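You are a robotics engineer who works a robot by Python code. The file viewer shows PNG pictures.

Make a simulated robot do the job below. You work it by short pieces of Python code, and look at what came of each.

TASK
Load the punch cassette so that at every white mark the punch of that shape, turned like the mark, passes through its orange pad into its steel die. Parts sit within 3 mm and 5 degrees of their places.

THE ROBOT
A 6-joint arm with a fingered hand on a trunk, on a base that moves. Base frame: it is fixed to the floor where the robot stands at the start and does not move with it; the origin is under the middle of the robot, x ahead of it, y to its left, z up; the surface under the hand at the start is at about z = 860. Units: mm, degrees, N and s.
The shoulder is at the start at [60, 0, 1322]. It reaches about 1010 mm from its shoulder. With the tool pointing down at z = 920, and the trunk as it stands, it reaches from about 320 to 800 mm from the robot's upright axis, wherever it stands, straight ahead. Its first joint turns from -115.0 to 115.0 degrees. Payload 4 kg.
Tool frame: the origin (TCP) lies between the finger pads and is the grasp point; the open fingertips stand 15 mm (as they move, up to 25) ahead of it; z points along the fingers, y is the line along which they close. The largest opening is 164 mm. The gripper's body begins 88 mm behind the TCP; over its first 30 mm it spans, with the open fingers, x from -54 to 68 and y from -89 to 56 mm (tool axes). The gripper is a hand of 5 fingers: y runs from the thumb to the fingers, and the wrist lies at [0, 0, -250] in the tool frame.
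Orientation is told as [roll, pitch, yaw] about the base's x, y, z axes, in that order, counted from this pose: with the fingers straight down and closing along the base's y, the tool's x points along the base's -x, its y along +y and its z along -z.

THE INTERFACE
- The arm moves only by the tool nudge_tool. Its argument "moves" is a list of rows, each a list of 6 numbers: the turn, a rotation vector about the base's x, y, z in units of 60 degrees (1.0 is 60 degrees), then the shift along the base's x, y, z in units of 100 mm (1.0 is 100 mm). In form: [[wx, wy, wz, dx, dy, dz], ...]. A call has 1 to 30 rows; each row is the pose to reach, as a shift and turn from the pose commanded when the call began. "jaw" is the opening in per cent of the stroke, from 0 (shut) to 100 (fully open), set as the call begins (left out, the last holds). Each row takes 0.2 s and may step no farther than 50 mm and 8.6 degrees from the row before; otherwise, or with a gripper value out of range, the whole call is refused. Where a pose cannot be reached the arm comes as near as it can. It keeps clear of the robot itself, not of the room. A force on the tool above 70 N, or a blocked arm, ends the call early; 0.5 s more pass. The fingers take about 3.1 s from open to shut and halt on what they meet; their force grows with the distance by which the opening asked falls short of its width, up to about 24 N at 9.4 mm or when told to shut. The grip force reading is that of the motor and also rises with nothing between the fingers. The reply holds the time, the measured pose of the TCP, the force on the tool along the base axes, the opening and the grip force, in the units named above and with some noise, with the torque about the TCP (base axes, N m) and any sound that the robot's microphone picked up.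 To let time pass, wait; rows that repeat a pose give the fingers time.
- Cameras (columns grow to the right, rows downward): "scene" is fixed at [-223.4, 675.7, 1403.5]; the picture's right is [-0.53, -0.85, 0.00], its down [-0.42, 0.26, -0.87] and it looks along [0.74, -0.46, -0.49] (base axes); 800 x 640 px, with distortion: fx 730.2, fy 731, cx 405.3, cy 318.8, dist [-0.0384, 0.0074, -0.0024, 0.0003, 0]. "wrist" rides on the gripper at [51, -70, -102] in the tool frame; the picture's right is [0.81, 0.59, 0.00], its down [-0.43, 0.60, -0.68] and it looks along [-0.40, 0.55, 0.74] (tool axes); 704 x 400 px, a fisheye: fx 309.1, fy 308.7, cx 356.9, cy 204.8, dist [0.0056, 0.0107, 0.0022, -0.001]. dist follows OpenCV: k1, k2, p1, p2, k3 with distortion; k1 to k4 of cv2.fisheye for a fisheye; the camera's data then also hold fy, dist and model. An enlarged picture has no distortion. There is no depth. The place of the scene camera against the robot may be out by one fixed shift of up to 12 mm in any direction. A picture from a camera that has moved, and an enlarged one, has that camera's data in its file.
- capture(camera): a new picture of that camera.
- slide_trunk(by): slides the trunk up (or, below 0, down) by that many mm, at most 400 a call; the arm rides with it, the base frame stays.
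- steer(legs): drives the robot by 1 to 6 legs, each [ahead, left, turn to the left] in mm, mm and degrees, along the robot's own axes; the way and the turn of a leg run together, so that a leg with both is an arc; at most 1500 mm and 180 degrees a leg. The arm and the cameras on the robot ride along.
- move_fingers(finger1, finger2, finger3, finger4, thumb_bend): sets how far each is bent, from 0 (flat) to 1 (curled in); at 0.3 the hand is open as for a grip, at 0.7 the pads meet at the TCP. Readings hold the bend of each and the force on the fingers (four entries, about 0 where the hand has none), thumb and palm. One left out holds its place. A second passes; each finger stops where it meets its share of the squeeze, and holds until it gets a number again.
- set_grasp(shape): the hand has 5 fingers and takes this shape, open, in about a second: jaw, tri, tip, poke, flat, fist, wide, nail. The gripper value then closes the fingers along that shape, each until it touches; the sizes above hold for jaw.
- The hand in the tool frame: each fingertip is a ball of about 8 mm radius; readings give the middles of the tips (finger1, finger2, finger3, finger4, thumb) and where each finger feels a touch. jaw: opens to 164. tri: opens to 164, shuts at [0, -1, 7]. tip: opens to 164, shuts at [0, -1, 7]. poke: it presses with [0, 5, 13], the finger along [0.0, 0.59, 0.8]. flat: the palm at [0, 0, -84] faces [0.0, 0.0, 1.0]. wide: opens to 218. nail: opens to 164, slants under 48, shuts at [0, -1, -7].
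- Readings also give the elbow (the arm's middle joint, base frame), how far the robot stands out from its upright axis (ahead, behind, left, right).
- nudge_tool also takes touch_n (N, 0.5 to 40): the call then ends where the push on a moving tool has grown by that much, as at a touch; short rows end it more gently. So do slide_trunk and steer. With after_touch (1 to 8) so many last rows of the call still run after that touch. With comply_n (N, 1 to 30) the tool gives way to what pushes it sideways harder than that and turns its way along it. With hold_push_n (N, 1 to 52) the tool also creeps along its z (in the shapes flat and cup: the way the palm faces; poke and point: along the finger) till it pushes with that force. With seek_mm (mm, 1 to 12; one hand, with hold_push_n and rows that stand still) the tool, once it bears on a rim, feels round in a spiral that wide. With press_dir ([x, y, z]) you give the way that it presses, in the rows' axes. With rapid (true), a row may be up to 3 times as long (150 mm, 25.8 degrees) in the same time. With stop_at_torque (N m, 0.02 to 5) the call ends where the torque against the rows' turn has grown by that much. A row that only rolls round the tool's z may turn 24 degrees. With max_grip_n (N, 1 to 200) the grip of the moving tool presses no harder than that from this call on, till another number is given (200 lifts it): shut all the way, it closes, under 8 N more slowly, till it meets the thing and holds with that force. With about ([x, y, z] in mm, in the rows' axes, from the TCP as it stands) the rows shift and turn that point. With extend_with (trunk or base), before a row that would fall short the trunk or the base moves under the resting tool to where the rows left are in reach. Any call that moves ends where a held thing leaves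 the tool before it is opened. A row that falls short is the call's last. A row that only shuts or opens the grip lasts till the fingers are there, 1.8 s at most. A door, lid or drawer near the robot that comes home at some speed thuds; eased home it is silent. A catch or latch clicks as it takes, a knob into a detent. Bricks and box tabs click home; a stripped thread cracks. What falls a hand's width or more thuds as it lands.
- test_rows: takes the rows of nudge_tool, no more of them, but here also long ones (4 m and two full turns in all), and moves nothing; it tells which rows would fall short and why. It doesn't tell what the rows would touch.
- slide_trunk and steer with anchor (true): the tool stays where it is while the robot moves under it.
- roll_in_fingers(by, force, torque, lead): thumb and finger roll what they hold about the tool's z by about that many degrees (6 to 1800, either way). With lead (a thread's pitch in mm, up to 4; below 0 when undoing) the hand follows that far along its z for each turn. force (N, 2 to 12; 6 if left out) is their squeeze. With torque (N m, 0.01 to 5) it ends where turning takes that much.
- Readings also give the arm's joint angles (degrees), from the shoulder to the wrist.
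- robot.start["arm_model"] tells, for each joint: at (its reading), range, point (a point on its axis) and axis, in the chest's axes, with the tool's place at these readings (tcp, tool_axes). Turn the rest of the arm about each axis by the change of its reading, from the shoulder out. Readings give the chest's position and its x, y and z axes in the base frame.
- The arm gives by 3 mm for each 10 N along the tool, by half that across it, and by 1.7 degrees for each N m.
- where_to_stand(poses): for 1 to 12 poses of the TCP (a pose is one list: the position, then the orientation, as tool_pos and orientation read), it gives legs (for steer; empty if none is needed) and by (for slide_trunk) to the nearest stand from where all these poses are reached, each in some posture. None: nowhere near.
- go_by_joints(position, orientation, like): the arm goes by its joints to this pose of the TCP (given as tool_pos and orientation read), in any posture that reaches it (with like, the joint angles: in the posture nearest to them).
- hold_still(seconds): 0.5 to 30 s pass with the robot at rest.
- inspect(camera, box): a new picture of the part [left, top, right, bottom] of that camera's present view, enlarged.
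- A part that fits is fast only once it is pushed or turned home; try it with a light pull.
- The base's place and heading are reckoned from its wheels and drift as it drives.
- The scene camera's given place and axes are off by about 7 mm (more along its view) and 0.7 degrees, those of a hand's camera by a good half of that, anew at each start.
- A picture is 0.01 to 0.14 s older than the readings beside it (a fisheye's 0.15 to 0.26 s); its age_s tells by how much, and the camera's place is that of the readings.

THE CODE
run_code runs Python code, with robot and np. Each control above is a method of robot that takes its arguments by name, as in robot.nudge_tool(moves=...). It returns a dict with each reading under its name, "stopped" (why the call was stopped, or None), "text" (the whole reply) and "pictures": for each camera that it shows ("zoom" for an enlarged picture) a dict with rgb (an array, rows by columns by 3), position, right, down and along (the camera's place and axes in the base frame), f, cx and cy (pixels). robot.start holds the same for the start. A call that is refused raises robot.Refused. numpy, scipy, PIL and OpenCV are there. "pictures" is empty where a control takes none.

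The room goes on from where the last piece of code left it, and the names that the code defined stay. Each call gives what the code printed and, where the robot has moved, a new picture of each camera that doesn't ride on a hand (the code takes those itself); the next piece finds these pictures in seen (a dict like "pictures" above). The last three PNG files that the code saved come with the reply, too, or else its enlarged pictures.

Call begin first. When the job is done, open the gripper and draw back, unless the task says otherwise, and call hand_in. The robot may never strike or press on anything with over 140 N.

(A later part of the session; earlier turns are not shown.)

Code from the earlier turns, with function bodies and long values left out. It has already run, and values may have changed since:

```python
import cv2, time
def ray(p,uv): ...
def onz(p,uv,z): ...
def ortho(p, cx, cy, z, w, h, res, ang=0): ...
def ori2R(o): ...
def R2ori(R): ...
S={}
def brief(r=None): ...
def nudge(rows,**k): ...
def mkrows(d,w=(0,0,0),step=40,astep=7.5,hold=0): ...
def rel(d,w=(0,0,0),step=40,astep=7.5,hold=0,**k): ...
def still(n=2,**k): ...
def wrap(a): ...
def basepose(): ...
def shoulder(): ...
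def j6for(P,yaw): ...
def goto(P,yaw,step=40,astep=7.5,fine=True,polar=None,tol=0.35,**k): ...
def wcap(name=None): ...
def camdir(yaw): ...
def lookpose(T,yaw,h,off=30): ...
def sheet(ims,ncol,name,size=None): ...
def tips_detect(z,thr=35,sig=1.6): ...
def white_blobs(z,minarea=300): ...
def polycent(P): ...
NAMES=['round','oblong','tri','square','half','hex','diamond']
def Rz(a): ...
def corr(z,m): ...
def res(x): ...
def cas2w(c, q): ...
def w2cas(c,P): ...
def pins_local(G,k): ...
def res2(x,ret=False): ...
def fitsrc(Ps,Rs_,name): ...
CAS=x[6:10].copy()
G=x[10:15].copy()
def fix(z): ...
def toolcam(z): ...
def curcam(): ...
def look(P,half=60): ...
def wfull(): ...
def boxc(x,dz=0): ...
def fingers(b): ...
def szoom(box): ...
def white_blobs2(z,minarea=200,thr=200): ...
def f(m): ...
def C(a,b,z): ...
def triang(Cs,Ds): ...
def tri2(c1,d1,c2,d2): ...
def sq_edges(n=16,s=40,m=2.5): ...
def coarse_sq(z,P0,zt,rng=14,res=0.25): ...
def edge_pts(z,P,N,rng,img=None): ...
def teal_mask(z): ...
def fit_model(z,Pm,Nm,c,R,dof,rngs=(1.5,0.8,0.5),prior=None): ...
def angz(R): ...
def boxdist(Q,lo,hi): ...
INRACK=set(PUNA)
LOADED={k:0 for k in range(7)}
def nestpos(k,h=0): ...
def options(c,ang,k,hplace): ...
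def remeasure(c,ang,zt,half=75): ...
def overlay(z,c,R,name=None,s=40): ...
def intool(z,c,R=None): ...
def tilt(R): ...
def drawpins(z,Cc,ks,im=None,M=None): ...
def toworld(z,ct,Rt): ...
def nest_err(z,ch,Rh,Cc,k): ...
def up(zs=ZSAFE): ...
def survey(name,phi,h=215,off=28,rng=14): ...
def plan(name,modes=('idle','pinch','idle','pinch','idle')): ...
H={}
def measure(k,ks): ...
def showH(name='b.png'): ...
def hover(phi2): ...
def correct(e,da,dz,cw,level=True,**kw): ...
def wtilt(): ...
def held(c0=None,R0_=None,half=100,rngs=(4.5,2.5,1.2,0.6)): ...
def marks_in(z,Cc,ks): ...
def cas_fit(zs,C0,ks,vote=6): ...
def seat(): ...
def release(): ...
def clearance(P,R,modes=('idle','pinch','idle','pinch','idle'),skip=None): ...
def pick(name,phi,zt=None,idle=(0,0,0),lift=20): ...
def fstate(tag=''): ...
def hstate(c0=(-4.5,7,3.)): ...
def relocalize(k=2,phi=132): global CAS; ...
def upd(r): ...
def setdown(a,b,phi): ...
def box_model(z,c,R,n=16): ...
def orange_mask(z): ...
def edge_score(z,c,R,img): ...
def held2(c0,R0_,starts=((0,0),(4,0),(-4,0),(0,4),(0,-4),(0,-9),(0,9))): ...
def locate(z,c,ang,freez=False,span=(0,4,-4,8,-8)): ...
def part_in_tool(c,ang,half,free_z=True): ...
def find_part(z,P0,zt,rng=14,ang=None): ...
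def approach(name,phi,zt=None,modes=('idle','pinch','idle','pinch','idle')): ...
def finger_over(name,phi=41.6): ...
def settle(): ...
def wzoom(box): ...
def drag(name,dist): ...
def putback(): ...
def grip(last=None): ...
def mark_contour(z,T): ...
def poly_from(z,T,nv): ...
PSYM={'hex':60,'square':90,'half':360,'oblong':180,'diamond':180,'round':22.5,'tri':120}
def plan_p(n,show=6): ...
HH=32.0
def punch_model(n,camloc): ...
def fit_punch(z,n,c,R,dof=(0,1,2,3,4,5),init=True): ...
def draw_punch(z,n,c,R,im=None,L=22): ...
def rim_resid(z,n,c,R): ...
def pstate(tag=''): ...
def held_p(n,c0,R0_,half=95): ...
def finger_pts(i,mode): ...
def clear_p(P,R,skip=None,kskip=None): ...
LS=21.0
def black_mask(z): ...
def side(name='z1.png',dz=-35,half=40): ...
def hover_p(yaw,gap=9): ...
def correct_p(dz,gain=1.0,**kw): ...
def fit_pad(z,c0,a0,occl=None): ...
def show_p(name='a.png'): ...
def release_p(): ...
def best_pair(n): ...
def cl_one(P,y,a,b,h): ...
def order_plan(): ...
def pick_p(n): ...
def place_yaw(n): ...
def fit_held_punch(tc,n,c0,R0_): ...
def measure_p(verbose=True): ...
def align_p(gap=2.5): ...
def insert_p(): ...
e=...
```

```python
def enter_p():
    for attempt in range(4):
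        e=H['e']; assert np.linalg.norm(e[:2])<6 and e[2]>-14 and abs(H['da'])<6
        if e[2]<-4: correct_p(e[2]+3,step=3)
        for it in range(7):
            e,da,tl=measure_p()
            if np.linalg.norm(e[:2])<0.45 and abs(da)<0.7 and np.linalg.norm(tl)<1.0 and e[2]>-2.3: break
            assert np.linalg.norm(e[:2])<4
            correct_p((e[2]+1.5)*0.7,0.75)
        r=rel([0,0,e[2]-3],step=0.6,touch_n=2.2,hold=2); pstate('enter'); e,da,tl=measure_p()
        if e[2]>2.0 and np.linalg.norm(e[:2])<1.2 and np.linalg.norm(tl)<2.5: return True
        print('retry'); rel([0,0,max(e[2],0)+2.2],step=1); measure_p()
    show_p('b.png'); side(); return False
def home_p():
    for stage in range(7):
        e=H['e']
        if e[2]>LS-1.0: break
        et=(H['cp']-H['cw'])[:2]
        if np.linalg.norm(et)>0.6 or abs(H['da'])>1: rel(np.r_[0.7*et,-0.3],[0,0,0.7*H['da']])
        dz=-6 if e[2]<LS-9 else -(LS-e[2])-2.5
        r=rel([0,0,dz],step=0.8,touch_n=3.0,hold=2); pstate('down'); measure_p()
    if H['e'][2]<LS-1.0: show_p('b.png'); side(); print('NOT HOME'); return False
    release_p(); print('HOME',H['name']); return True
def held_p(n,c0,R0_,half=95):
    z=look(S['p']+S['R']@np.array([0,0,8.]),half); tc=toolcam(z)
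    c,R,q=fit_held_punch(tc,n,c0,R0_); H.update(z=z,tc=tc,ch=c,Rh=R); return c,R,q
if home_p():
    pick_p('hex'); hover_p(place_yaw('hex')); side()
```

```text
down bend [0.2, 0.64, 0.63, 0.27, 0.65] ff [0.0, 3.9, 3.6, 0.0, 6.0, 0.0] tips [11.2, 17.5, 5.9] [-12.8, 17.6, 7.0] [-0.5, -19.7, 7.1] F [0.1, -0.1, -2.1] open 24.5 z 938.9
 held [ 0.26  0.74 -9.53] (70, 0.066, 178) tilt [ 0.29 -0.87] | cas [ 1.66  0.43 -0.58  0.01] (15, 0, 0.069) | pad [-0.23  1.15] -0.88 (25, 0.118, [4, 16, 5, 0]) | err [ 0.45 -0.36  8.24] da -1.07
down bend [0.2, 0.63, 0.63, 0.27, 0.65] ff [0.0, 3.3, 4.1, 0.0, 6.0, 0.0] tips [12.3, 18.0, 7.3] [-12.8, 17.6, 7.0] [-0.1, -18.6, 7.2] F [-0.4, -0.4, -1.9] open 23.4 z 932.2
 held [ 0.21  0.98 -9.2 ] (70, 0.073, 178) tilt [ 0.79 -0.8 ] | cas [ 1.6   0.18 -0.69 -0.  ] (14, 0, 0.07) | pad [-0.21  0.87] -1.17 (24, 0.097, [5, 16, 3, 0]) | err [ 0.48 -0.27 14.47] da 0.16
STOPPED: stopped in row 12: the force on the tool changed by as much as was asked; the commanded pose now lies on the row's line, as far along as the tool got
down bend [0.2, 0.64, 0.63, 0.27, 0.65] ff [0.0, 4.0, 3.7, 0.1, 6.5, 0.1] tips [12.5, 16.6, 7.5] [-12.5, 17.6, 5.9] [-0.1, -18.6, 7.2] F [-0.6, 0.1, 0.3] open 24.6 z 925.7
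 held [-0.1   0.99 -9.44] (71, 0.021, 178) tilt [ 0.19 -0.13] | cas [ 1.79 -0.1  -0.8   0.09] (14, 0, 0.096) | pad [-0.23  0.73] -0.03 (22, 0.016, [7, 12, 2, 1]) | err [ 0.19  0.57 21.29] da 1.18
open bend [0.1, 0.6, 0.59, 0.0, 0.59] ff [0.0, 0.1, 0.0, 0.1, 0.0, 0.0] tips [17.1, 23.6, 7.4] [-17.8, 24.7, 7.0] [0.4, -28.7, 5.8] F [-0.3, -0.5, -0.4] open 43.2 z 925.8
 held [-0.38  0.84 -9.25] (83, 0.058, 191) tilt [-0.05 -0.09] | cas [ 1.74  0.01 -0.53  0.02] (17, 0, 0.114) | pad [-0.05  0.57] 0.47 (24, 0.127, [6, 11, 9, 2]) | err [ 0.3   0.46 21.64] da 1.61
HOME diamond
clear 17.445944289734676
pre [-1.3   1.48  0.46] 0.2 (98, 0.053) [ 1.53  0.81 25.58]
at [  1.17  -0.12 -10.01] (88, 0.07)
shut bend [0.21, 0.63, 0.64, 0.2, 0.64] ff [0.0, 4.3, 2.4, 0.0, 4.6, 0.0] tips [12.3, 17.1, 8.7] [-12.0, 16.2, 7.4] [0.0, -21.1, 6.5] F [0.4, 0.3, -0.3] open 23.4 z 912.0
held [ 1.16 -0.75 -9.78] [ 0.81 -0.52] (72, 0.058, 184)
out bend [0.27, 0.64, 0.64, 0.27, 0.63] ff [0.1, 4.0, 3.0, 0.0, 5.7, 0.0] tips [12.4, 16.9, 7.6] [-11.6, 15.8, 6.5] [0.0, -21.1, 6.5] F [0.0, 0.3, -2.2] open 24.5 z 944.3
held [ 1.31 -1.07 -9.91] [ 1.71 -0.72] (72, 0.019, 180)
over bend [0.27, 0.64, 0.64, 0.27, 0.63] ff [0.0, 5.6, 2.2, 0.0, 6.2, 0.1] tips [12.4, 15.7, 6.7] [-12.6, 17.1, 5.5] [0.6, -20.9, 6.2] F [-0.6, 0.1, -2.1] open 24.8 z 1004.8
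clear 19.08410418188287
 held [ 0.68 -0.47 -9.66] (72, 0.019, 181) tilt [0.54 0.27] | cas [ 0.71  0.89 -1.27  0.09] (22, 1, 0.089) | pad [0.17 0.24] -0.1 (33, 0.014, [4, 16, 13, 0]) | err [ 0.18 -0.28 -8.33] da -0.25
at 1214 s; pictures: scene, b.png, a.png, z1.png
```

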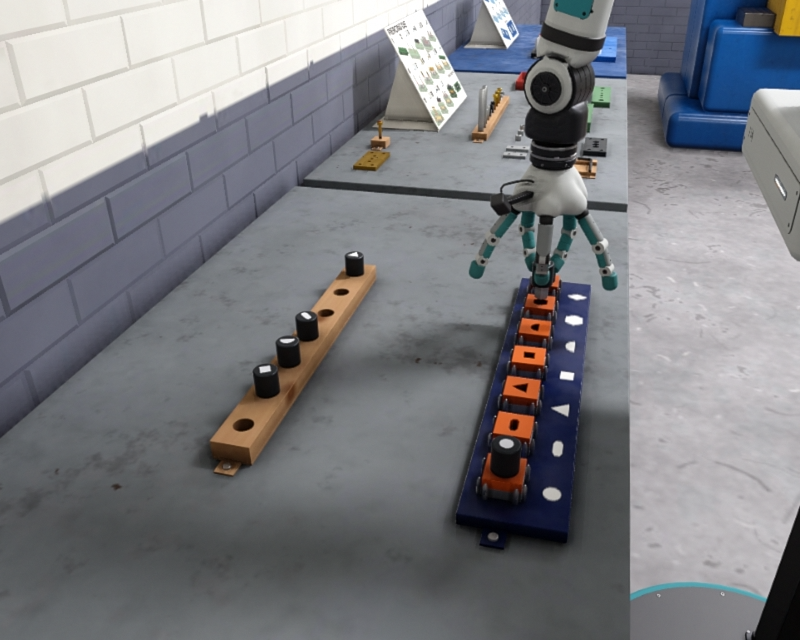

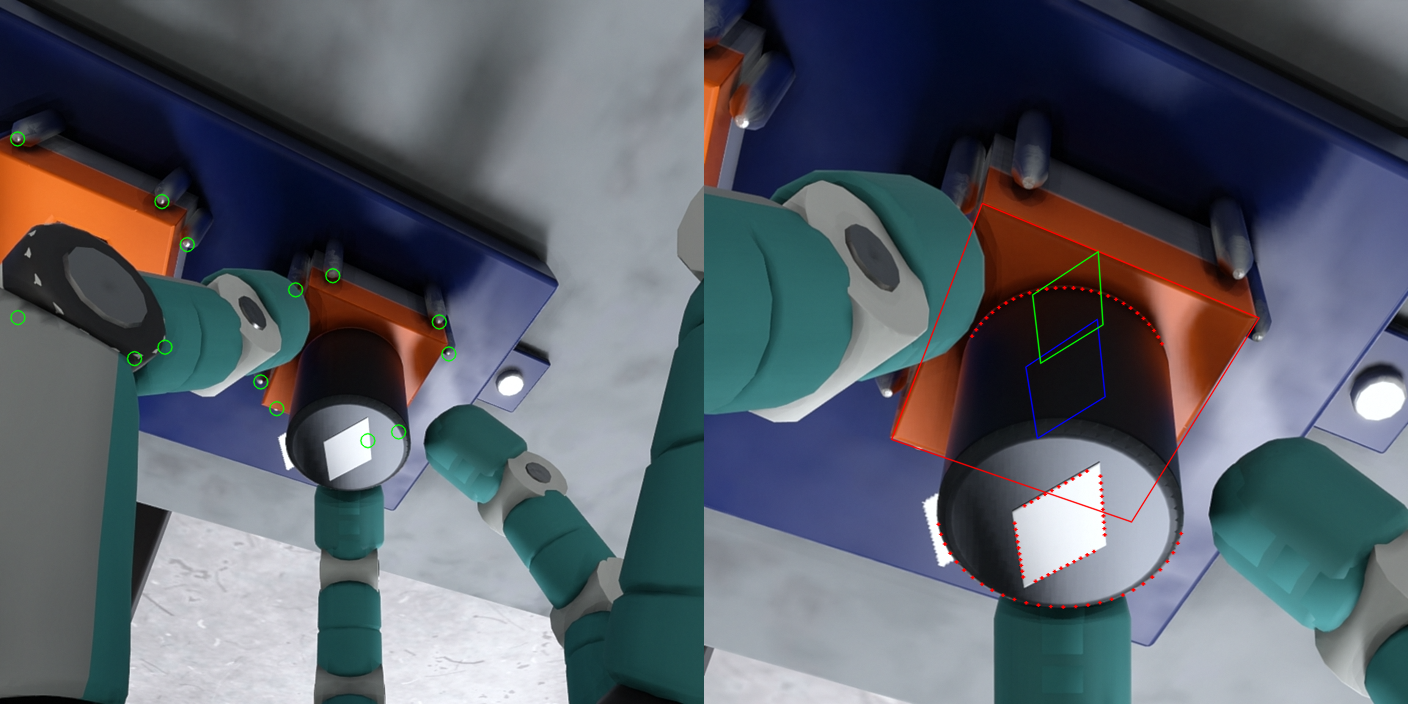

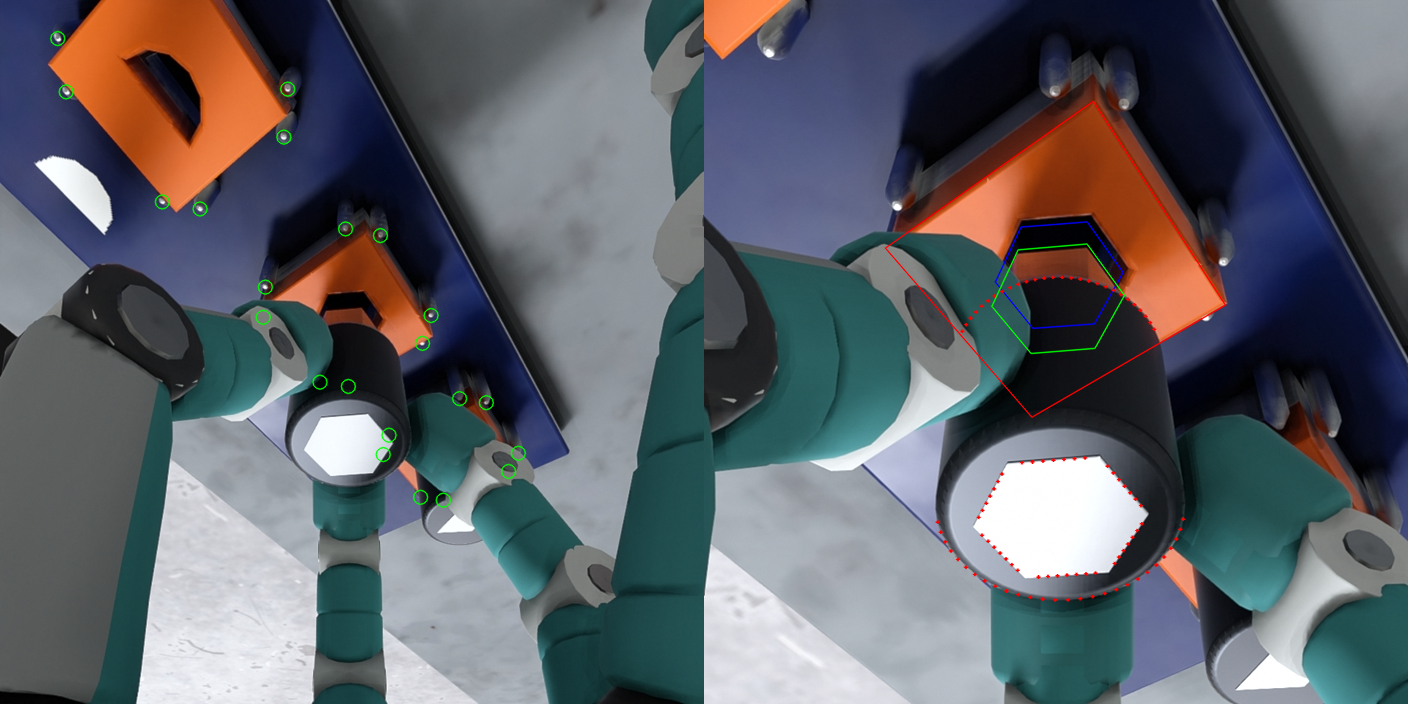

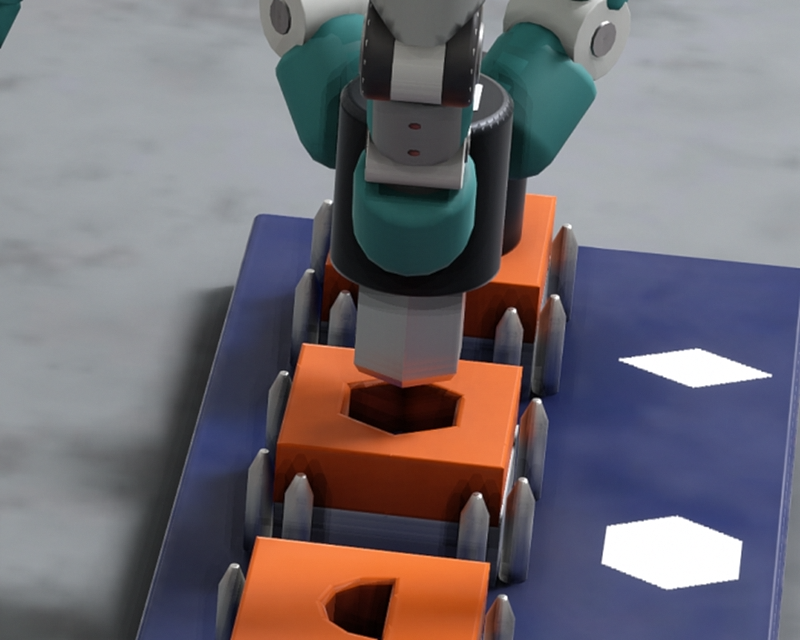

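```python
if enter_p() and home_p():
    pick_p('oblong'); hover_p(place_yaw('oblong')); side()
```

```text
held [ 0.65 -0.39 -9.55] (72, 0.048, 181) tilt [0.1  0.34] | cas [ 0.2  -0.27  0.8   0.05] (20, 1, 0.071) | pad [0.45 0.66] -0.6 (31, 0.078, [4, 16, 11, 0]) | err [ 0.37  0.64 -2.42] da -0.82
 held [ 0.65 -0.39 -9.54] (72, 0.036, 181) tilt [0.08 0.38] | cas [ 0.61  0.2  -0.2   0.05] (19, 1, 0.072) | pad [0.4  0.65] -0.9 (31, 0.116, [4, 16, 11, 0]) | err [ 0.22  0.75 -1.95] da -0.34
 held [ 0.65 -0.4  -9.55] (72, 0.043, 182) tilt [0.   0.36] | cas [ 1.24  0.1  -0.18  0.  ] (17, 1, 0.067) | pad [0.36 0.66] -0.96 (30, 0.111, [4, 16, 10, 0]) | err [-0.4  -0.08 -1.58] da -0.4
enter bend [0.27, 0.64, 0.64, 0.27, 0.63] ff [0.1, 5.3, 1.9, 0.1, 6.0, 0.0] tips [12.4, 15.7, 6.7] [-12.0, 17.4, 7.0] [0.0, -20.7, 5.8] F [-0.6, -0.6, -1.9] open 25.4 z 944.7
 held [ 0.3  -0.14 -9.69] (73, 0.033, 183) tilt [-0.46 -0.57] | cas [ 1.23  0.11 -0.18  0.03] (17, 1, 0.06) | pad [0.37 0.75] -0.73 (28, 0.119, [3, 16, 9, 0]) | err [-0.63 -0.23  2.33] da 0.05
down bend [0.27, 0.64, 0.64, 0.27, 0.63] ff [0.0, 4.9, 2.3, 0.0, 6.0, 0.0] tips [11.7, 17.2, 7.2] [-11.9, 16.9, 5.7] [0.0, -20.7, 5.8] F [0.8, 0.2, -1.5] open 25.7 z 940.0
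 held [ 0.67 -0.04 -9.86] (72, 0.011, 182) tilt [0.16 0.39] | cas [ 0.64 -0.41  0.51  0.04] (15, 1, 0.056) | pad [0.26 0.93] -0.9 (27, 0.132, [3, 16, 8, 0]) | err [-1.06  0.65  8.18] da -0.3
down bend [0.27, 0.64, 0.64, 0.27, 0.63] ff [0.0, 5.1, 2.4, 0.1, 5.8, 0.0] tips [11.7, 17.2, 7.2] [-11.9, 16.9, 5.7] [0.0, -20.7, 5.8] F [1.4, -0.3, -1.5] open 25.7 z 932.4
 held [  1.03  -0.48 -10.31] (72, 0.016, 181) tilt [0.32 0.45] | cas [ 0.93 -0.23 -0.04 -0.05] (17, 0, 0.112) | pad [0.27 0.98] 0.07 (27, 0.033, [4, 16, 7, 0]) | err [ 0.41  0.02 14.6 ] da 1.08
STOPPED: stopped in row 10: the force on the tool changed by as much as was asked; the commanded pose now lies on the row's line, as far along as the tool got
down bend [0.27, 0.64, 0.64, 0.27, 0.63] ff [0.0, 5.3, 2.5, 0.1, 5.7, 0.0] tips [11.9, 17.3, 7.9] [-11.8, 16.5, 7.0] [0.0, -20.7, 5.8] F [0.2, -0.4, -0.6] open 24.6 z 925.8
 held [ 0.49 -0.17 -9.7 ] (72, 0.024, 181) tilt [-0.35  0.18] | cas [ 0.7  -0.54 -0.19  0.1 ] (14, 0, 0.134) | pad [0.22 0.87] -0.2 (20, 0.002, [2, 16, 4, 0]) | err [ 0.16  0.31 21.49] da -0.34
open bend [0.0, 0.59, 0.6, 0.0, 0.59] ff [0.0, 0.0, 0.0, 0.0, 0.0, 0.0] tips [18.4, 24.8, 7.6] [-16.7, 23.9, 6.9] [-0.4, -30.7, 7.9] F [0.9, -0.6, -0.6] open 42.5 z 925.9
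 held [ 0.49 -0.07 -9.68] (83, 0.016, 195) tilt [-0.39  0.1 ] | cas [ 0.52 -0.5  -0.1  -0.03] (18, 0, 0.093) | pad [0.23 1.03] -0.0 (25, 0.013, [4, 16, 6, 0]) | err [ 0.03  0.37 21.57] da 0.09
HOME hex
clear 16.79860325892181
pre [-0.29 -1.9  -0.11] -0.5 (92, 0.045) [-2.23 -0.03 26.23]
at [  0.76   0.26 -10.85] (83, 0.061)
shut bend [0.2, 0.64, 0.64, 0.2, 0.64] ff [0.1, 3.0, 2.3, 0.0, 4.1, 0.0] tips [12.1, 17.5, 6.9] [-11.6, 16.3, 6.9] [0.1, -20.6, 7.3] F [0.2, -0.3, -0.2] open 25.5 z 911.2
held [  0.73  -0.43 -11.09] [ 0.23 -0.06] (69, 0.05, 173)
out bend [0.26, 0.64, 0.64, 0.26, 0.64] ff [0.1, 3.6, 3.2, 0.0, 5.5, 0.1] tips [12.1, 17.5, 6.9] [-11.6, 16.3, 6.9] [0.1, -20.6, 7.3] F [0.4, 0.5, -1.6] open 24.8 z 942.7
held [  0.69  -0.39 -11.  ] [ 0.62 -0.45] (69, 0.056, 174)
over bend [0.26, 0.64, 0.63, 0.26, 0.64] ff [0.1, 3.7, 3.0, 0.0, 5.3, 0.0] tips [11.7, 17.2, 7.0] [-13.0, 17.1, 7.5] [0.1, -20.6, 7.3] F [-0.7, 0.5, -2.5] open 23.7 z 1005.1
clear 17.22523460267814
 held [  0.42  -0.68 -10.64] (70, 0.063, 175) tilt [ 0.31 -0.98] | cas [-1.89 -1.01  0.32 -0.03] (21, 2, 0.067) | pad [ 0.17 -0.37] -0.8 (33, 0.008, [12, 0, 5, 16]) | err [-0.74 -0.9  -9.74] da -0.6
at 1265 s; pictures: scene, b.png, a.png, z1.png
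```

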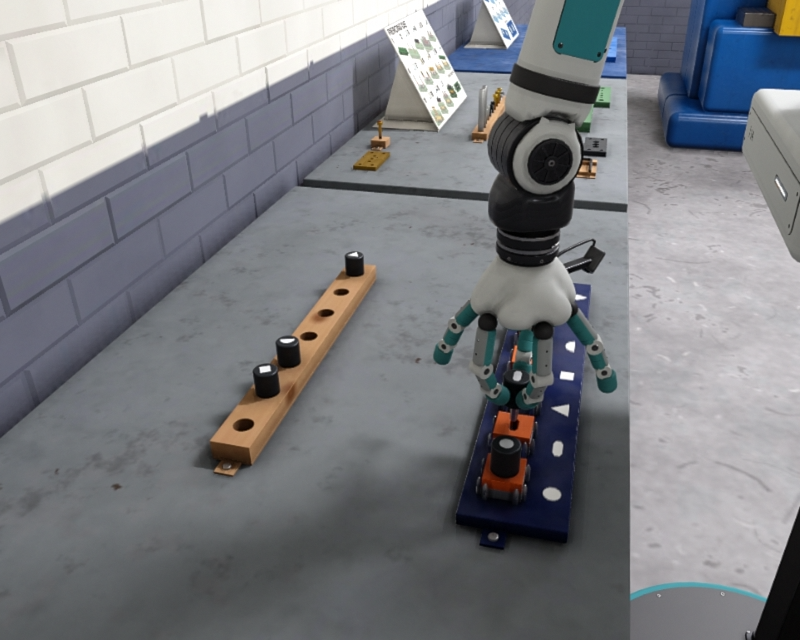

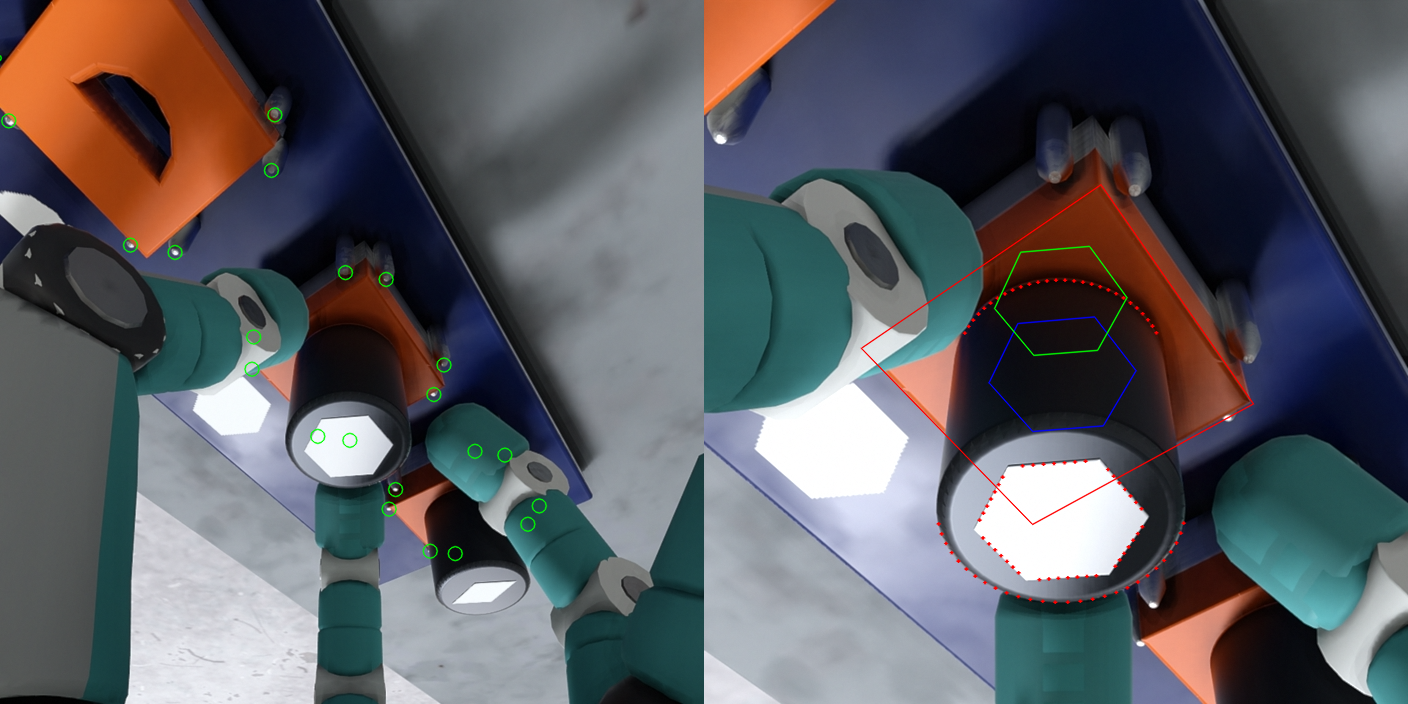

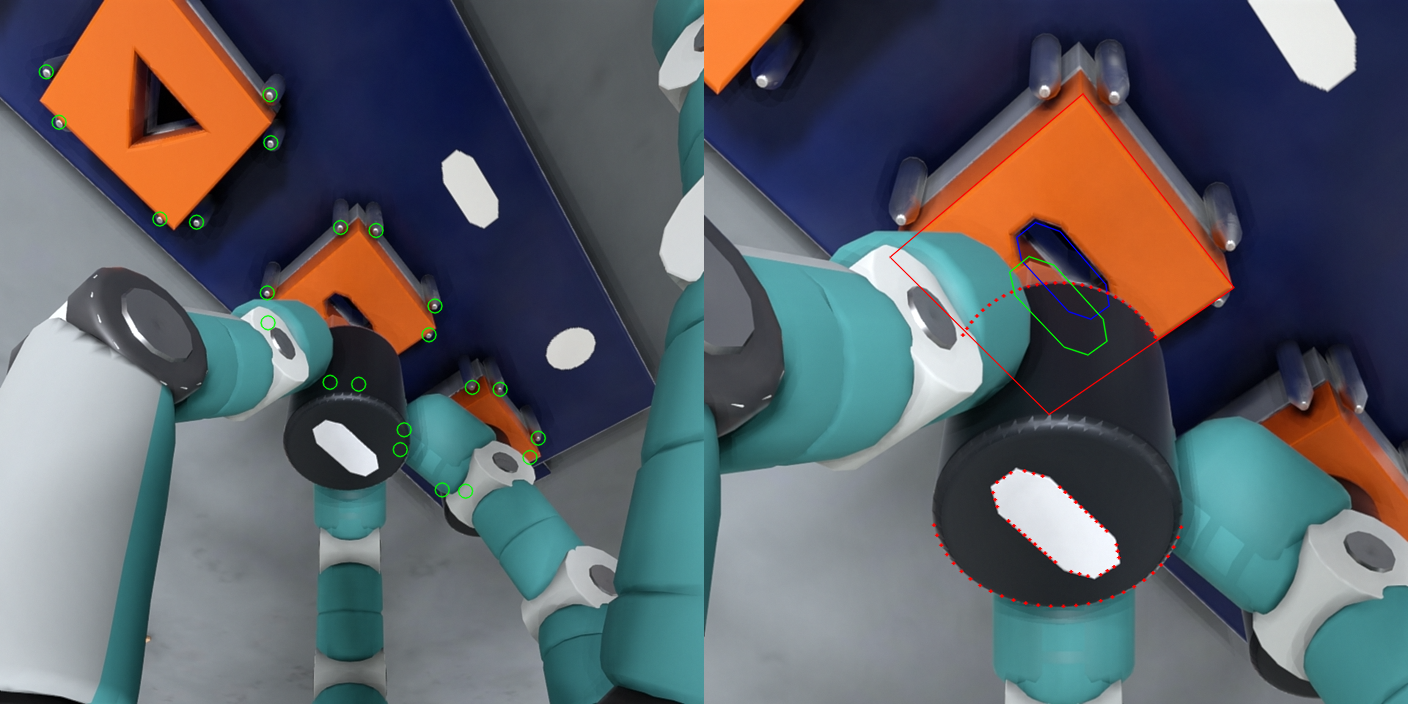

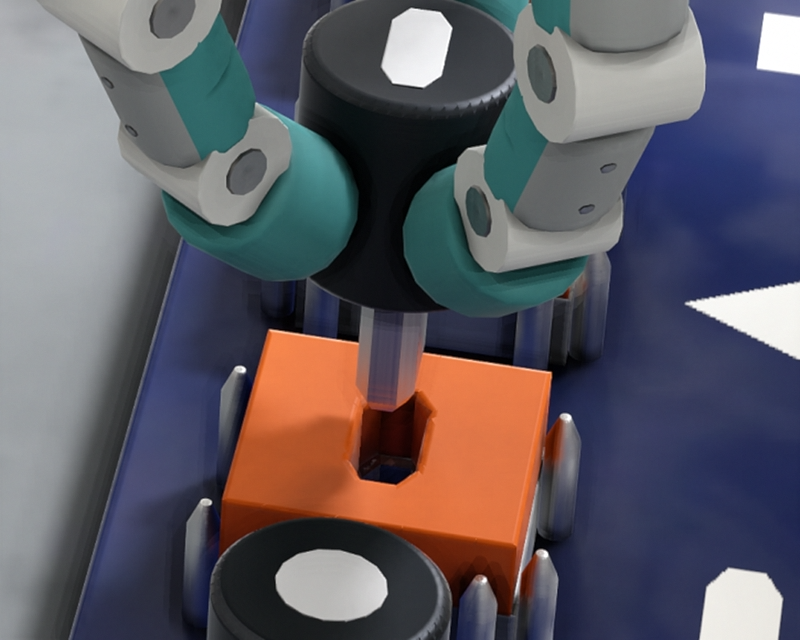

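```python
ok = enter_p()
print(ok)
if ok:
    ok2 = home_p()
    print(ok2)
print(INRACK, LOADED)
```

```text
held [  0.45  -0.7  -10.7 ] (70, 0.059, 175) tilt [-0.17 -0.22] | cas [-0.42 -1.27 -0.46  0.16] (22, 2, 0.078) | pad [ 0.12 -0.36] -0.81 (31, 0.01, [10, 0, 5, 16]) | err [ 0.05 -0.1  -3.34] da -0.23
 held [  0.46  -0.72 -10.7 ] (70, 0.06, 175) tilt [-0.35 -0.09] | cas [-0.51 -1.5  -0.47  0.12] (22, 2, 0.072) | pad [ 0.08 -0.34] -0.8 (31, 0.012, [10, 0, 5, 16]) | err [-0.49 -0.09 -2.91] da -0.19
 held [  0.55  -0.49 -10.48] (68, 0.058, 175) tilt [-0.7  -0.33] | cas [-1.09 -0.3   0.28  0.11] (20, 1, 0.074) | pad [ 0.11 -0.36] -0.78 (30, 0.033, [9, 0, 5, 16]) | err [-0.15 -0.9  -1.12] da -0.46
 held [  0.62  -0.58 -10.64] (69, 0.066, 175) tilt [-0.01 -0.1 ] | cas [-1.19 -0.69 -0.11 -0.01] (20, 1, 0.063) | pad [ 0.13 -0.37] -0.85 (29, 0.007, [9, 0, 4, 16]) | err [ 0.75  0.15 -1.85] da 0.08
 held [  0.15  -0.19 -10.71] (69, 0.066, 175) tilt [-0.35  1.36] | cas [-1.34 -0.82 -0.05 -0.04] (21, 2, 0.08) | pad [ 0.1  -0.39] -0.83 (30, 0.009, [9, 0, 5, 16]) | err [-0.17  0.89 -1.36] da 1.08
 held [  0.71  -0.38 -11.03] (69, 0.063, 176) tilt [-0.98 -0.64] | cas [-0.69 -2.01 -0.14  0.01] (21, 2, 0.079) | pad [ 0.15 -0.39] -0.8 (31, 0.014, [10, 0, 5, 16]) | err [-1.32 -0.22 -1.81] da -0.42
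 held [  0.72  -0.38 -11.03] (69, 0.065, 176) tilt [-0.13 -0.52] | cas [-1.68 -1.09  0.16  0.01] (20, 2, 0.075) | pad [ 0.14 -0.39] -0.76 (30, 0.033, [9, 0, 5, 16]) | err [-0.05 -0.56 -1.06] da 0.01
enter bend [0.26, 0.64, 0.64, 0.26, 0.63] ff [0.0, 4.2, 2.7, 0.0, 5.6, 0.0] tips [12.2, 15.7, 7.1] [-12.5, 17.8, 7.7] [0.5, -21.1, 5.8] F [0.0, -0.8, -1.9] open 25.4 z 944.4
 held [  0.42  -0.27 -10.91] (69, 0.064, 175) tilt [0.37 0.43] | cas [-0.78 -1.09  0.1   0.05] (22, 2, 0.097) | pad [ 0.1  -0.38] -0.76 (29, 0.04, [8, 0, 5, 16]) | err [-0.17  0.07  2.18] da 0.35
True
down bend [0.26, 0.64, 0.64, 0.26, 0.64] ff [0.0, 4.2, 2.7, 0.0, 5.4, 0.0] tips [12.2, 15.7, 7.1] [-12.5, 17.8, 7.7] [-0.6, -21.0, 7.0] F [0.2, 0.4, -1.5] open 25.3 z 937.4
 held [  0.44  -0.72 -10.67] (69, 0.061, 174) tilt [ 0.34 -1.36] | cas [-1.24 -1.12  0.28 -0.01] (21, 2, 0.136) | pad [-0.1  -0.93] -0.01 (26, 0.02, [6, 0, 4, 16]) | err [ 0.31 -0.9   9.46] da 0.33
down bend [0.26, 0.64, 0.64, 0.26, 0.63] ff [0.0, 4.2, 2.7, 0.0, 5.5, 0.0] tips [12.2, 15.7, 7.1] [-13.4, 16.7, 6.9] [-0.6, -21.0, 7.0] F [0.1, 1.2, -1.2] open 25.4 z 930.9
 held [  0.37  -0.74 -10.78] (68, 0.064, 174) tilt [ 0.08 -0.77] | cas [-2.56 -1.25 -0.11 -0.05] (19, 2, 0.11) | pad [-0.12 -0.87] 0.09 (26, 0.028, [6, 0, 4, 16]) | err [-0.06 -0.92 15.21] da 0.47
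STOPPED: stopped in row 11: the force on the tool changed by as much as was asked; the commanded pose now lies on the row's line, as far along as the tool got
down bend [0.26, 0.64, 0.64, 0.26, 0.63] ff [0.1, 4.9, 2.9, 0.1, 5.8, 0.0] tips [12.2, 15.7, 7.1] [-12.5, 17.4, 6.7] [0.3, -21.0, 5.4] F [-1.7, 0.4, 0.7] open 25.8 z 924.6
 held [  0.61  -0.7  -11.47] (69, 0.047, 175) tilt [ 0.48 -0.5 ] | cas [-2.57 -1.54 -0.41 -0.03] (17, 3, 0.119) | pad [ 0.   -0.92] 0.09 (24, 0.054, [5, 1, 4, 16]) | err [-0.07 -0.69 20.91] da 0.5
open bend [0.0, 0.59, 0.6, 0.0, 0.6] ff [0.0, 0.1, 0.0, 0.0, 0.1, 0.0] tips [17.8, 23.8, 6.1] [-16.6, 22.7, 7.8] [0.6, -29.1, 7.6] F [0.2, 0.1, 0.2] open 41.2 z 925.1
 held [  0.84  -0.33 -11.18] (77, 0.053, 187) tilt [ 0.13 -0.43] | cas [-2.01 -1.64  0.54 -0.05] (17, 3, 0.179) | pad [-0.09 -0.9 ] 0.23 (30, 0.062, [6, 5, 4, 16]) | err [ 0.05 -0.69 21.46] da 0.4
HOME oblong
True
{'square', 'half', 'tri'} {0: 3, 1: 3, 2: 2, 3: 2, 4: 2, 5: 3, 6: 3}
at 1290 s; pictures: scene, b.png
```

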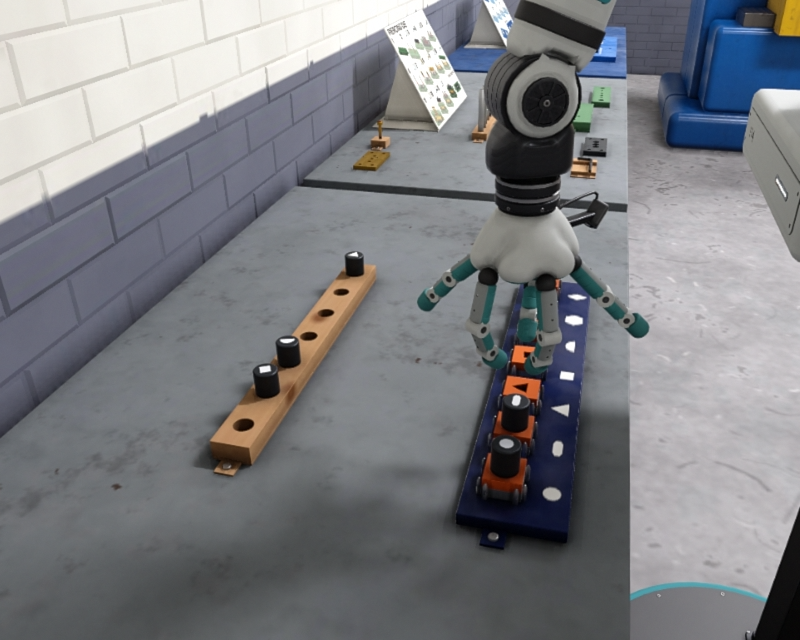

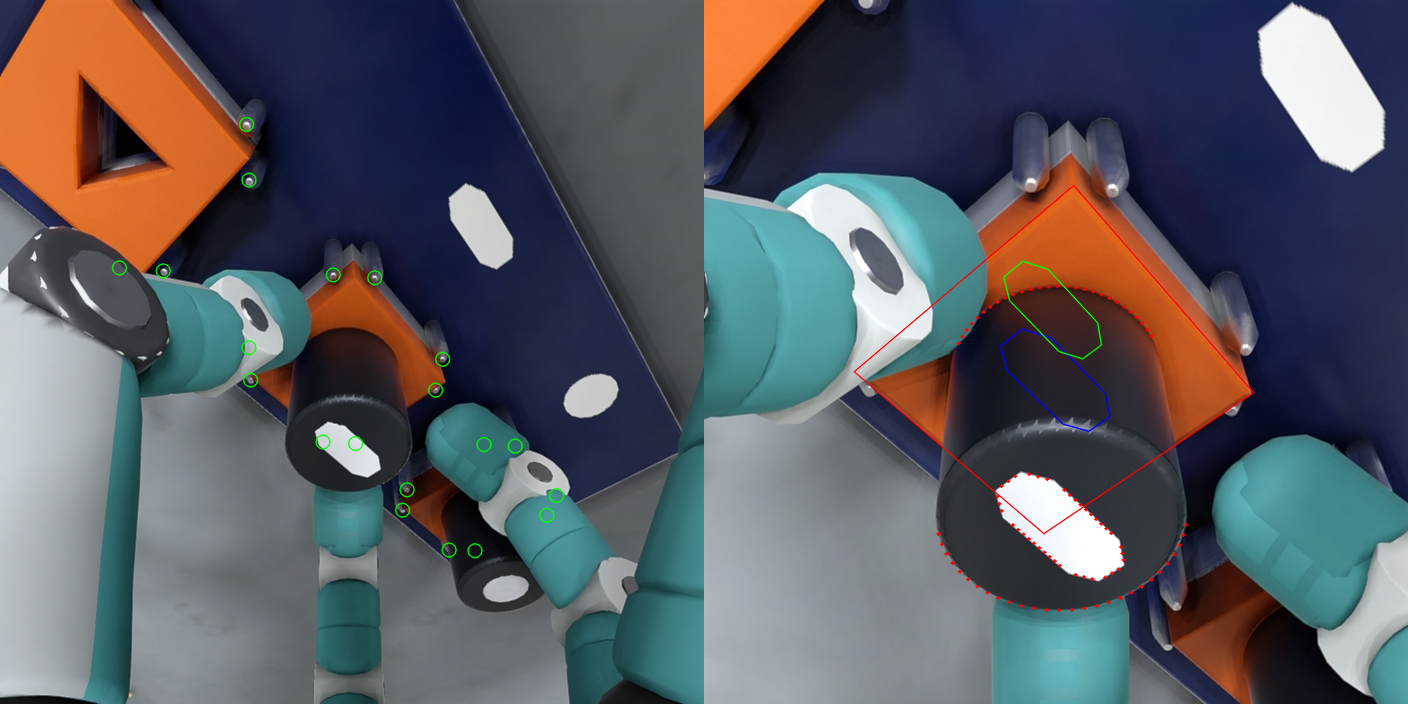

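```python
pick_p('half'); hover_p(place_yaw('half')); side()
```

```text
clear 17.344589303347487
pre [-0.04  0.75  0.28] -0.0 (96, 0.056) [ 0.81 -0.09 24.53]
at [ 0.3   0.72 -9.98] (85, 0.061)
shut bend [0.27, 0.64, 0.64, 0.27, 0.63] ff [0.1, 3.4, 3.4, 0.1, 5.4, 0.0] tips [11.5, 15.8, 6.9] [-11.8, 15.5, 7.6] [0.7, -20.7, 6.3] F [-0.4, 0.5, -0.6] open 25.0 z 911.1
held [  0.1   -0.87 -10.44] [-0.46 -0.7 ] (72, 0.096, 180)
out bend [0.27, 0.64, 0.64, 0.27, 0.63] ff [0.1, 3.5, 3.5, 0.1, 5.8, 0.1] tips [11.5, 15.8, 6.9] [-13.1, 16.2, 6.5] [0.7, -20.7, 6.3] F [-0.5, 0.9, -2.0] open 25.6 z 944.0
held [ -0.03  -0.44 -10.58] [0.66 0.02] (71, 0.066, 176)
over bend [0.27, 0.64, 0.63, 0.27, 0.63] ff [0.0, 3.3, 3.7, 0.0, 5.5, 0.0] tips [10.8, 16.4, 6.6] [-13.1, 16.2, 6.5] [0.7, -20.7, 6.3] F [0.4, 0.3, -2.2] open 25.6 z 1005.3
clear 17.7554621564144
 held [ -0.1   -0.24 -10.2 ] (71, 0.056, 177) tilt [-0.03 -0.44] | cas [ 0.58  0.25 -0.11  0.03] (23, 2, 0.078) | pad [-0.7   0.54] 0.0 (34, 0.041, [5, 16, 13, 0]) | err [-1.37  0.48 -9.04] da -1.63
at 1318 s; pictures: scene, a.png, z1.png
```

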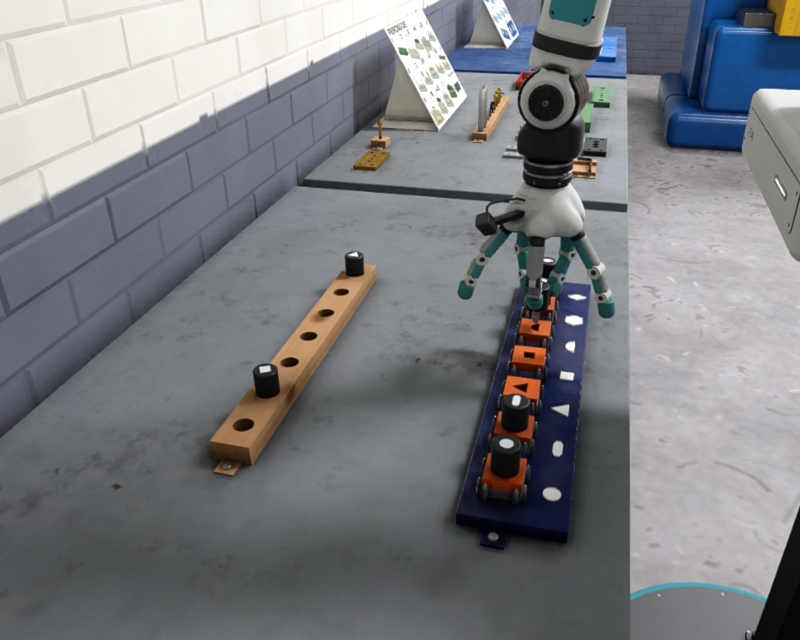

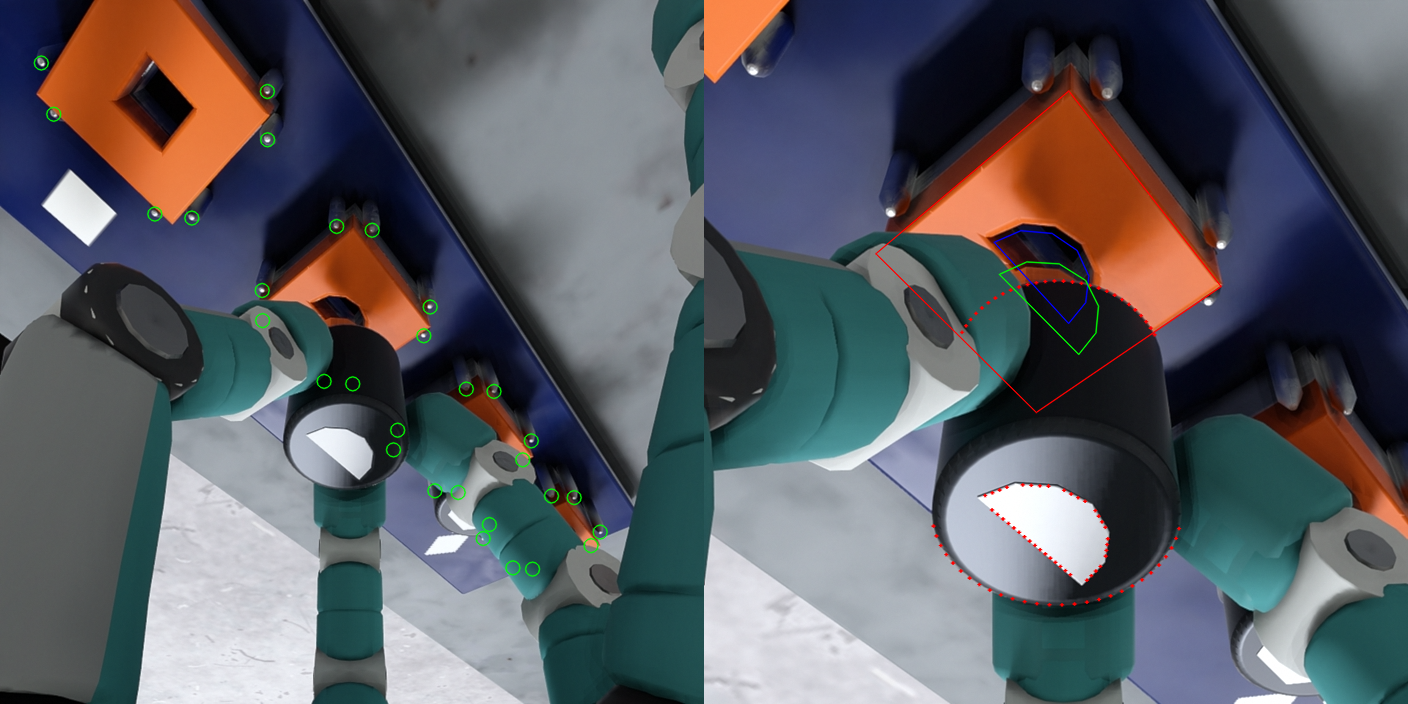

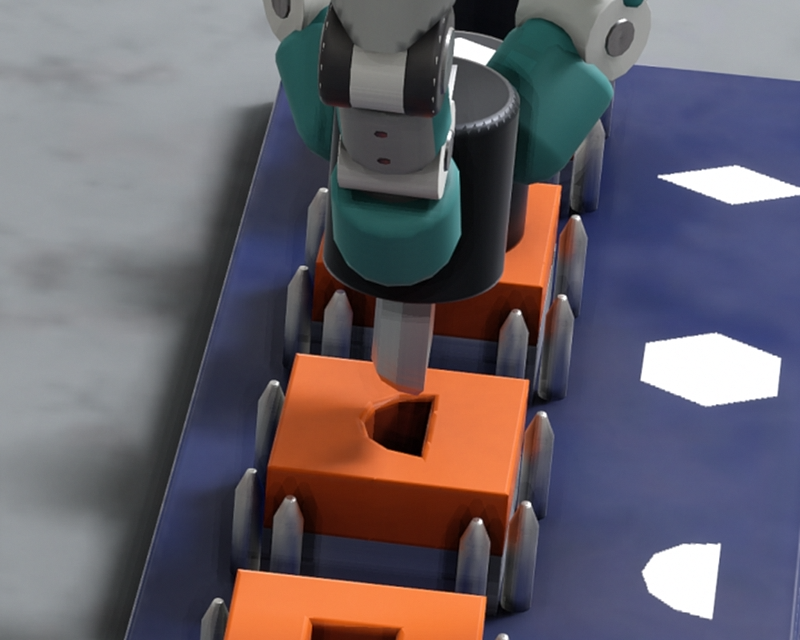

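```python
if enter_p() and home_p():
    pick_p('tri'); hover_p(place_yaw('tri')); side()
print(INRACK, LOADED)
```

```text
held [ -0.53  -0.26 -10.27] (71, 0.06, 179) tilt [-0.9  -0.73] | cas [-0.02  0.78  0.26  0.04] (21, 1, 0.084) | pad [-0.75  0.52] -0.2 (31, 0.047, [5, 16, 10, 0]) | err [ 0.32 -0.1  -2.95] da 1.31
 held [ 0.16  0.12 -9.97] (71, 0.051, 178) tilt [1.43 0.42] | cas [ 0.39 -0.44 -0.32  0.01] (21, 1, 0.083) | pad [-0.74  0.55] -0.14 (31, 0.015, [5, 16, 10, 0]) | err [ 0.38  0.22 -1.85] da -1.12
 held [  0.23   0.06 -10.04] (70, 0.061, 179) tilt [0.08 0.04] | cas [ 0.19  0.39 -0.57 -0.02] (23, 1, 0.076) | pad [-0.71  0.52] -0.15 (31, 0.017, [5, 16, 10, 0]) | err [-0.32  0.43 -1.81] da -0.65
 held [-0.16 -0.18 -9.97] (71, 0.057, 177) tilt [-0.28 -0.01] | cas [0.46 0.05 0.3  0.06] (21, 1, 0.086) | pad [-0.79  0.55] -0.2 (31, 0.049, [5, 16, 10, 0]) | err [ 0.32 -0.11 -1.08] da 1.08
 held [-0.17 -0.2  -9.97] (71, 0.054, 178) tilt [-0.34  0.05] | cas [ 0.48  0.39  0.44 -0.02] (21, 1, 0.092) | pad [-0.76  0.55] -0.2 (31, 0.03, [5, 16, 10, 0]) | err [-0.28 -0.1  -1.64] da 0.51
enter bend [0.27, 0.64, 0.64, 0.27, 0.63] ff [0.1, 3.3, 4.4, 0.0, 5.8, 0.0] tips [12.4, 15.8, 7.3] [-11.6, 16.9, 7.1] [0.8, -21.2, 5.3] F [-0.5, -0.1, -2.3] open 26.2 z 944.5
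 held [ -0.06  -0.09 -10.48] (71, 0.051, 178) tilt [ 0.04 -0.05] | cas [0.29 0.33 0.17 0.01] (22, 1, 0.082) | pad [-0.76  0.55] -0.23 (29, 0.033, [4, 16, 9, 0]) | err [-0.73 -0.41  2.44] da 0.53
down bend [0.27, 0.64, 0.64, 0.27, 0.63] ff [0.0, 3.2, 4.3, 0.0, 5.9, 0.0] tips [12.4, 15.8, 7.3] [-11.6, 16.9, 7.1] [0.8, -21.2, 5.3] F [-0.8, -0.3, -2.1] open 25.9 z 937.6
 held [ -0.09  -0.05 -10.42] (70, 0.047, 178) tilt [0.01 0.01] | cas [ 0.97  0.4  -0.23 -0.01] (21, 1, 0.103) | pad [-0.4   0.53] -0.71 (29, 0.108, [5, 16, 8, 0]) | err [0.88 0.52 9.13] da -0.39
down bend [0.27, 0.64, 0.64, 0.27, 0.63] ff [0.0, 3.1, 3.9, 0.0, 5.5, 0.0] tips [12.4, 15.8, 7.3] [-12.2, 16.7, 7.1] [0.8, -21.2, 5.3] F [0.7, -0.3, -2.3] open 25.3 z 930.3
 held [  0.21  -0.74 -10.6 ] (71, 0.061, 178) tilt [-0.13  0.36] | cas [-0.12  0.1  -0.38 -0.08] (22, 1, 0.114) | pad [-0.22  0.51] 0.15 (25, 0.026, [3, 16, 6, 0]) | err [ 0.2  -0.21 15.96] da 0.54
STOPPED: stopped in row 10: the force on the tool changed by as much as was asked; the commanded pose now lies on the row's line, as far along as the tool got
down bend [0.27, 0.64, 0.64, 0.27, 0.63] ff [0.0, 3.6, 4.2, 0.1, 5.3, 0.1] tips [11.7, 16.9, 6.7] [-11.9, 16.9, 7.6] [0.8, -21.2, 5.3] F [0.0, -1.8, -0.8] open 25.2 z 925.2
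 held [ -0.27   0.11 -10.36] (70, 0.058, 178) tilt [-0.6   0.65] | cas [ 0.75  0.34  0.49 -0.13] (19, 0, 0.122) | pad [-0.32  0.43] -0.02 (23, 0.008, [2, 16, 5, 0]) | err [-0.39  0.73 21.69] da -0.0
open bend [0.0, 0.6, 0.59, 0.0, 0.6] ff [0.0, 0.0, 0.0, 0.0, 0.0, 0.0] tips [16.6, 23.8, 6.4] [-17.2, 24.6, 6.4] [0.4, -29.2, 6.6] F [-1.1, 0.1, -0.1] open 42.6 z 925.3
 held [ -0.33   0.93 -10.13] (81, 0.054, 189) tilt [-0.17  0.04] | cas [ 0.71  0.46  0.62 -0.13] (17, 0, 0.121) | pad [-1.06  0.82] -1.42 (23, 0.079, [1, 16, 7, 0]) | err [-1.07  1.14 21.96] da -1.4
HOME half
clear 40
pre [1.03 2.11 1.77] 0.1 (95, 0.16) [ 1.03 -1.64 23.08]
at [-1.19 -1.74 -9.98] (71, 0.09)
at [  3.08  -0.36 -13.07] (83, 0.119)
at [ 0.93  0.95 -9.45] (84, 0.148)
shut bend [0.2, 0.63, 0.63, 0.2, 0.64] ff [0.1, 3.1, 2.6, 0.0, 3.6, 0.0] tips [13.1, 17.8, 7.3] [-13.0, 19.7, 5.3] [0.0, -19.6, 5.8] F [-1.5, 0.5, 0.5] open 25.9 z 916.7
held [ 0.19  1.49 -6.26] [1.24 0.6 ] (67, 0.066, 172)
out bend [0.27, 0.63, 0.63, 0.27, 0.64] ff [0.0, 3.4, 3.0, 0.1, 4.8, 0.0] tips [13.5, 18.4, 6.7] [-14.0, 18.2, 5.4] [0.0, -19.6, 5.8] F [0.2, -0.1, -1.7] open 25.9 z 948.7
held [-0.26  1.66 -6.06] [0.61 0.39] (68, 0.058, 175)
over bend [0.27, 0.63, 0.63, 0.27, 0.64] ff [0.0, 4.2, 3.0, 0.1, 5.2, 0.0] tips [13.5, 17.5, 6.5] [-13.6, 18.6, 6.5] [0.7, -19.1, 7.1] F [-0.3, -0.5, -1.4] open 25.6 z 1005.9
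clear 21.872487839054696
 held [-0.45  1.86 -5.63] (69, 0.051, 178) tilt [-0.91  0.01] | cas [-0.38 -0.63  0.2  -0.1 ] (23, 1, 0.057) | pad [0.13 0.06] -0.13 (33, 0.076, [9, 16, 8, 0]) | err [-0.81  1.8  -8.73] da -0.21
{'square'} {0: 3, 1: 3, 2: 2, 3: 2, 4: 3, 5: 3, 6: 3}
at 1374 s; pictures: scene, b.png, a.png, z1.png
```

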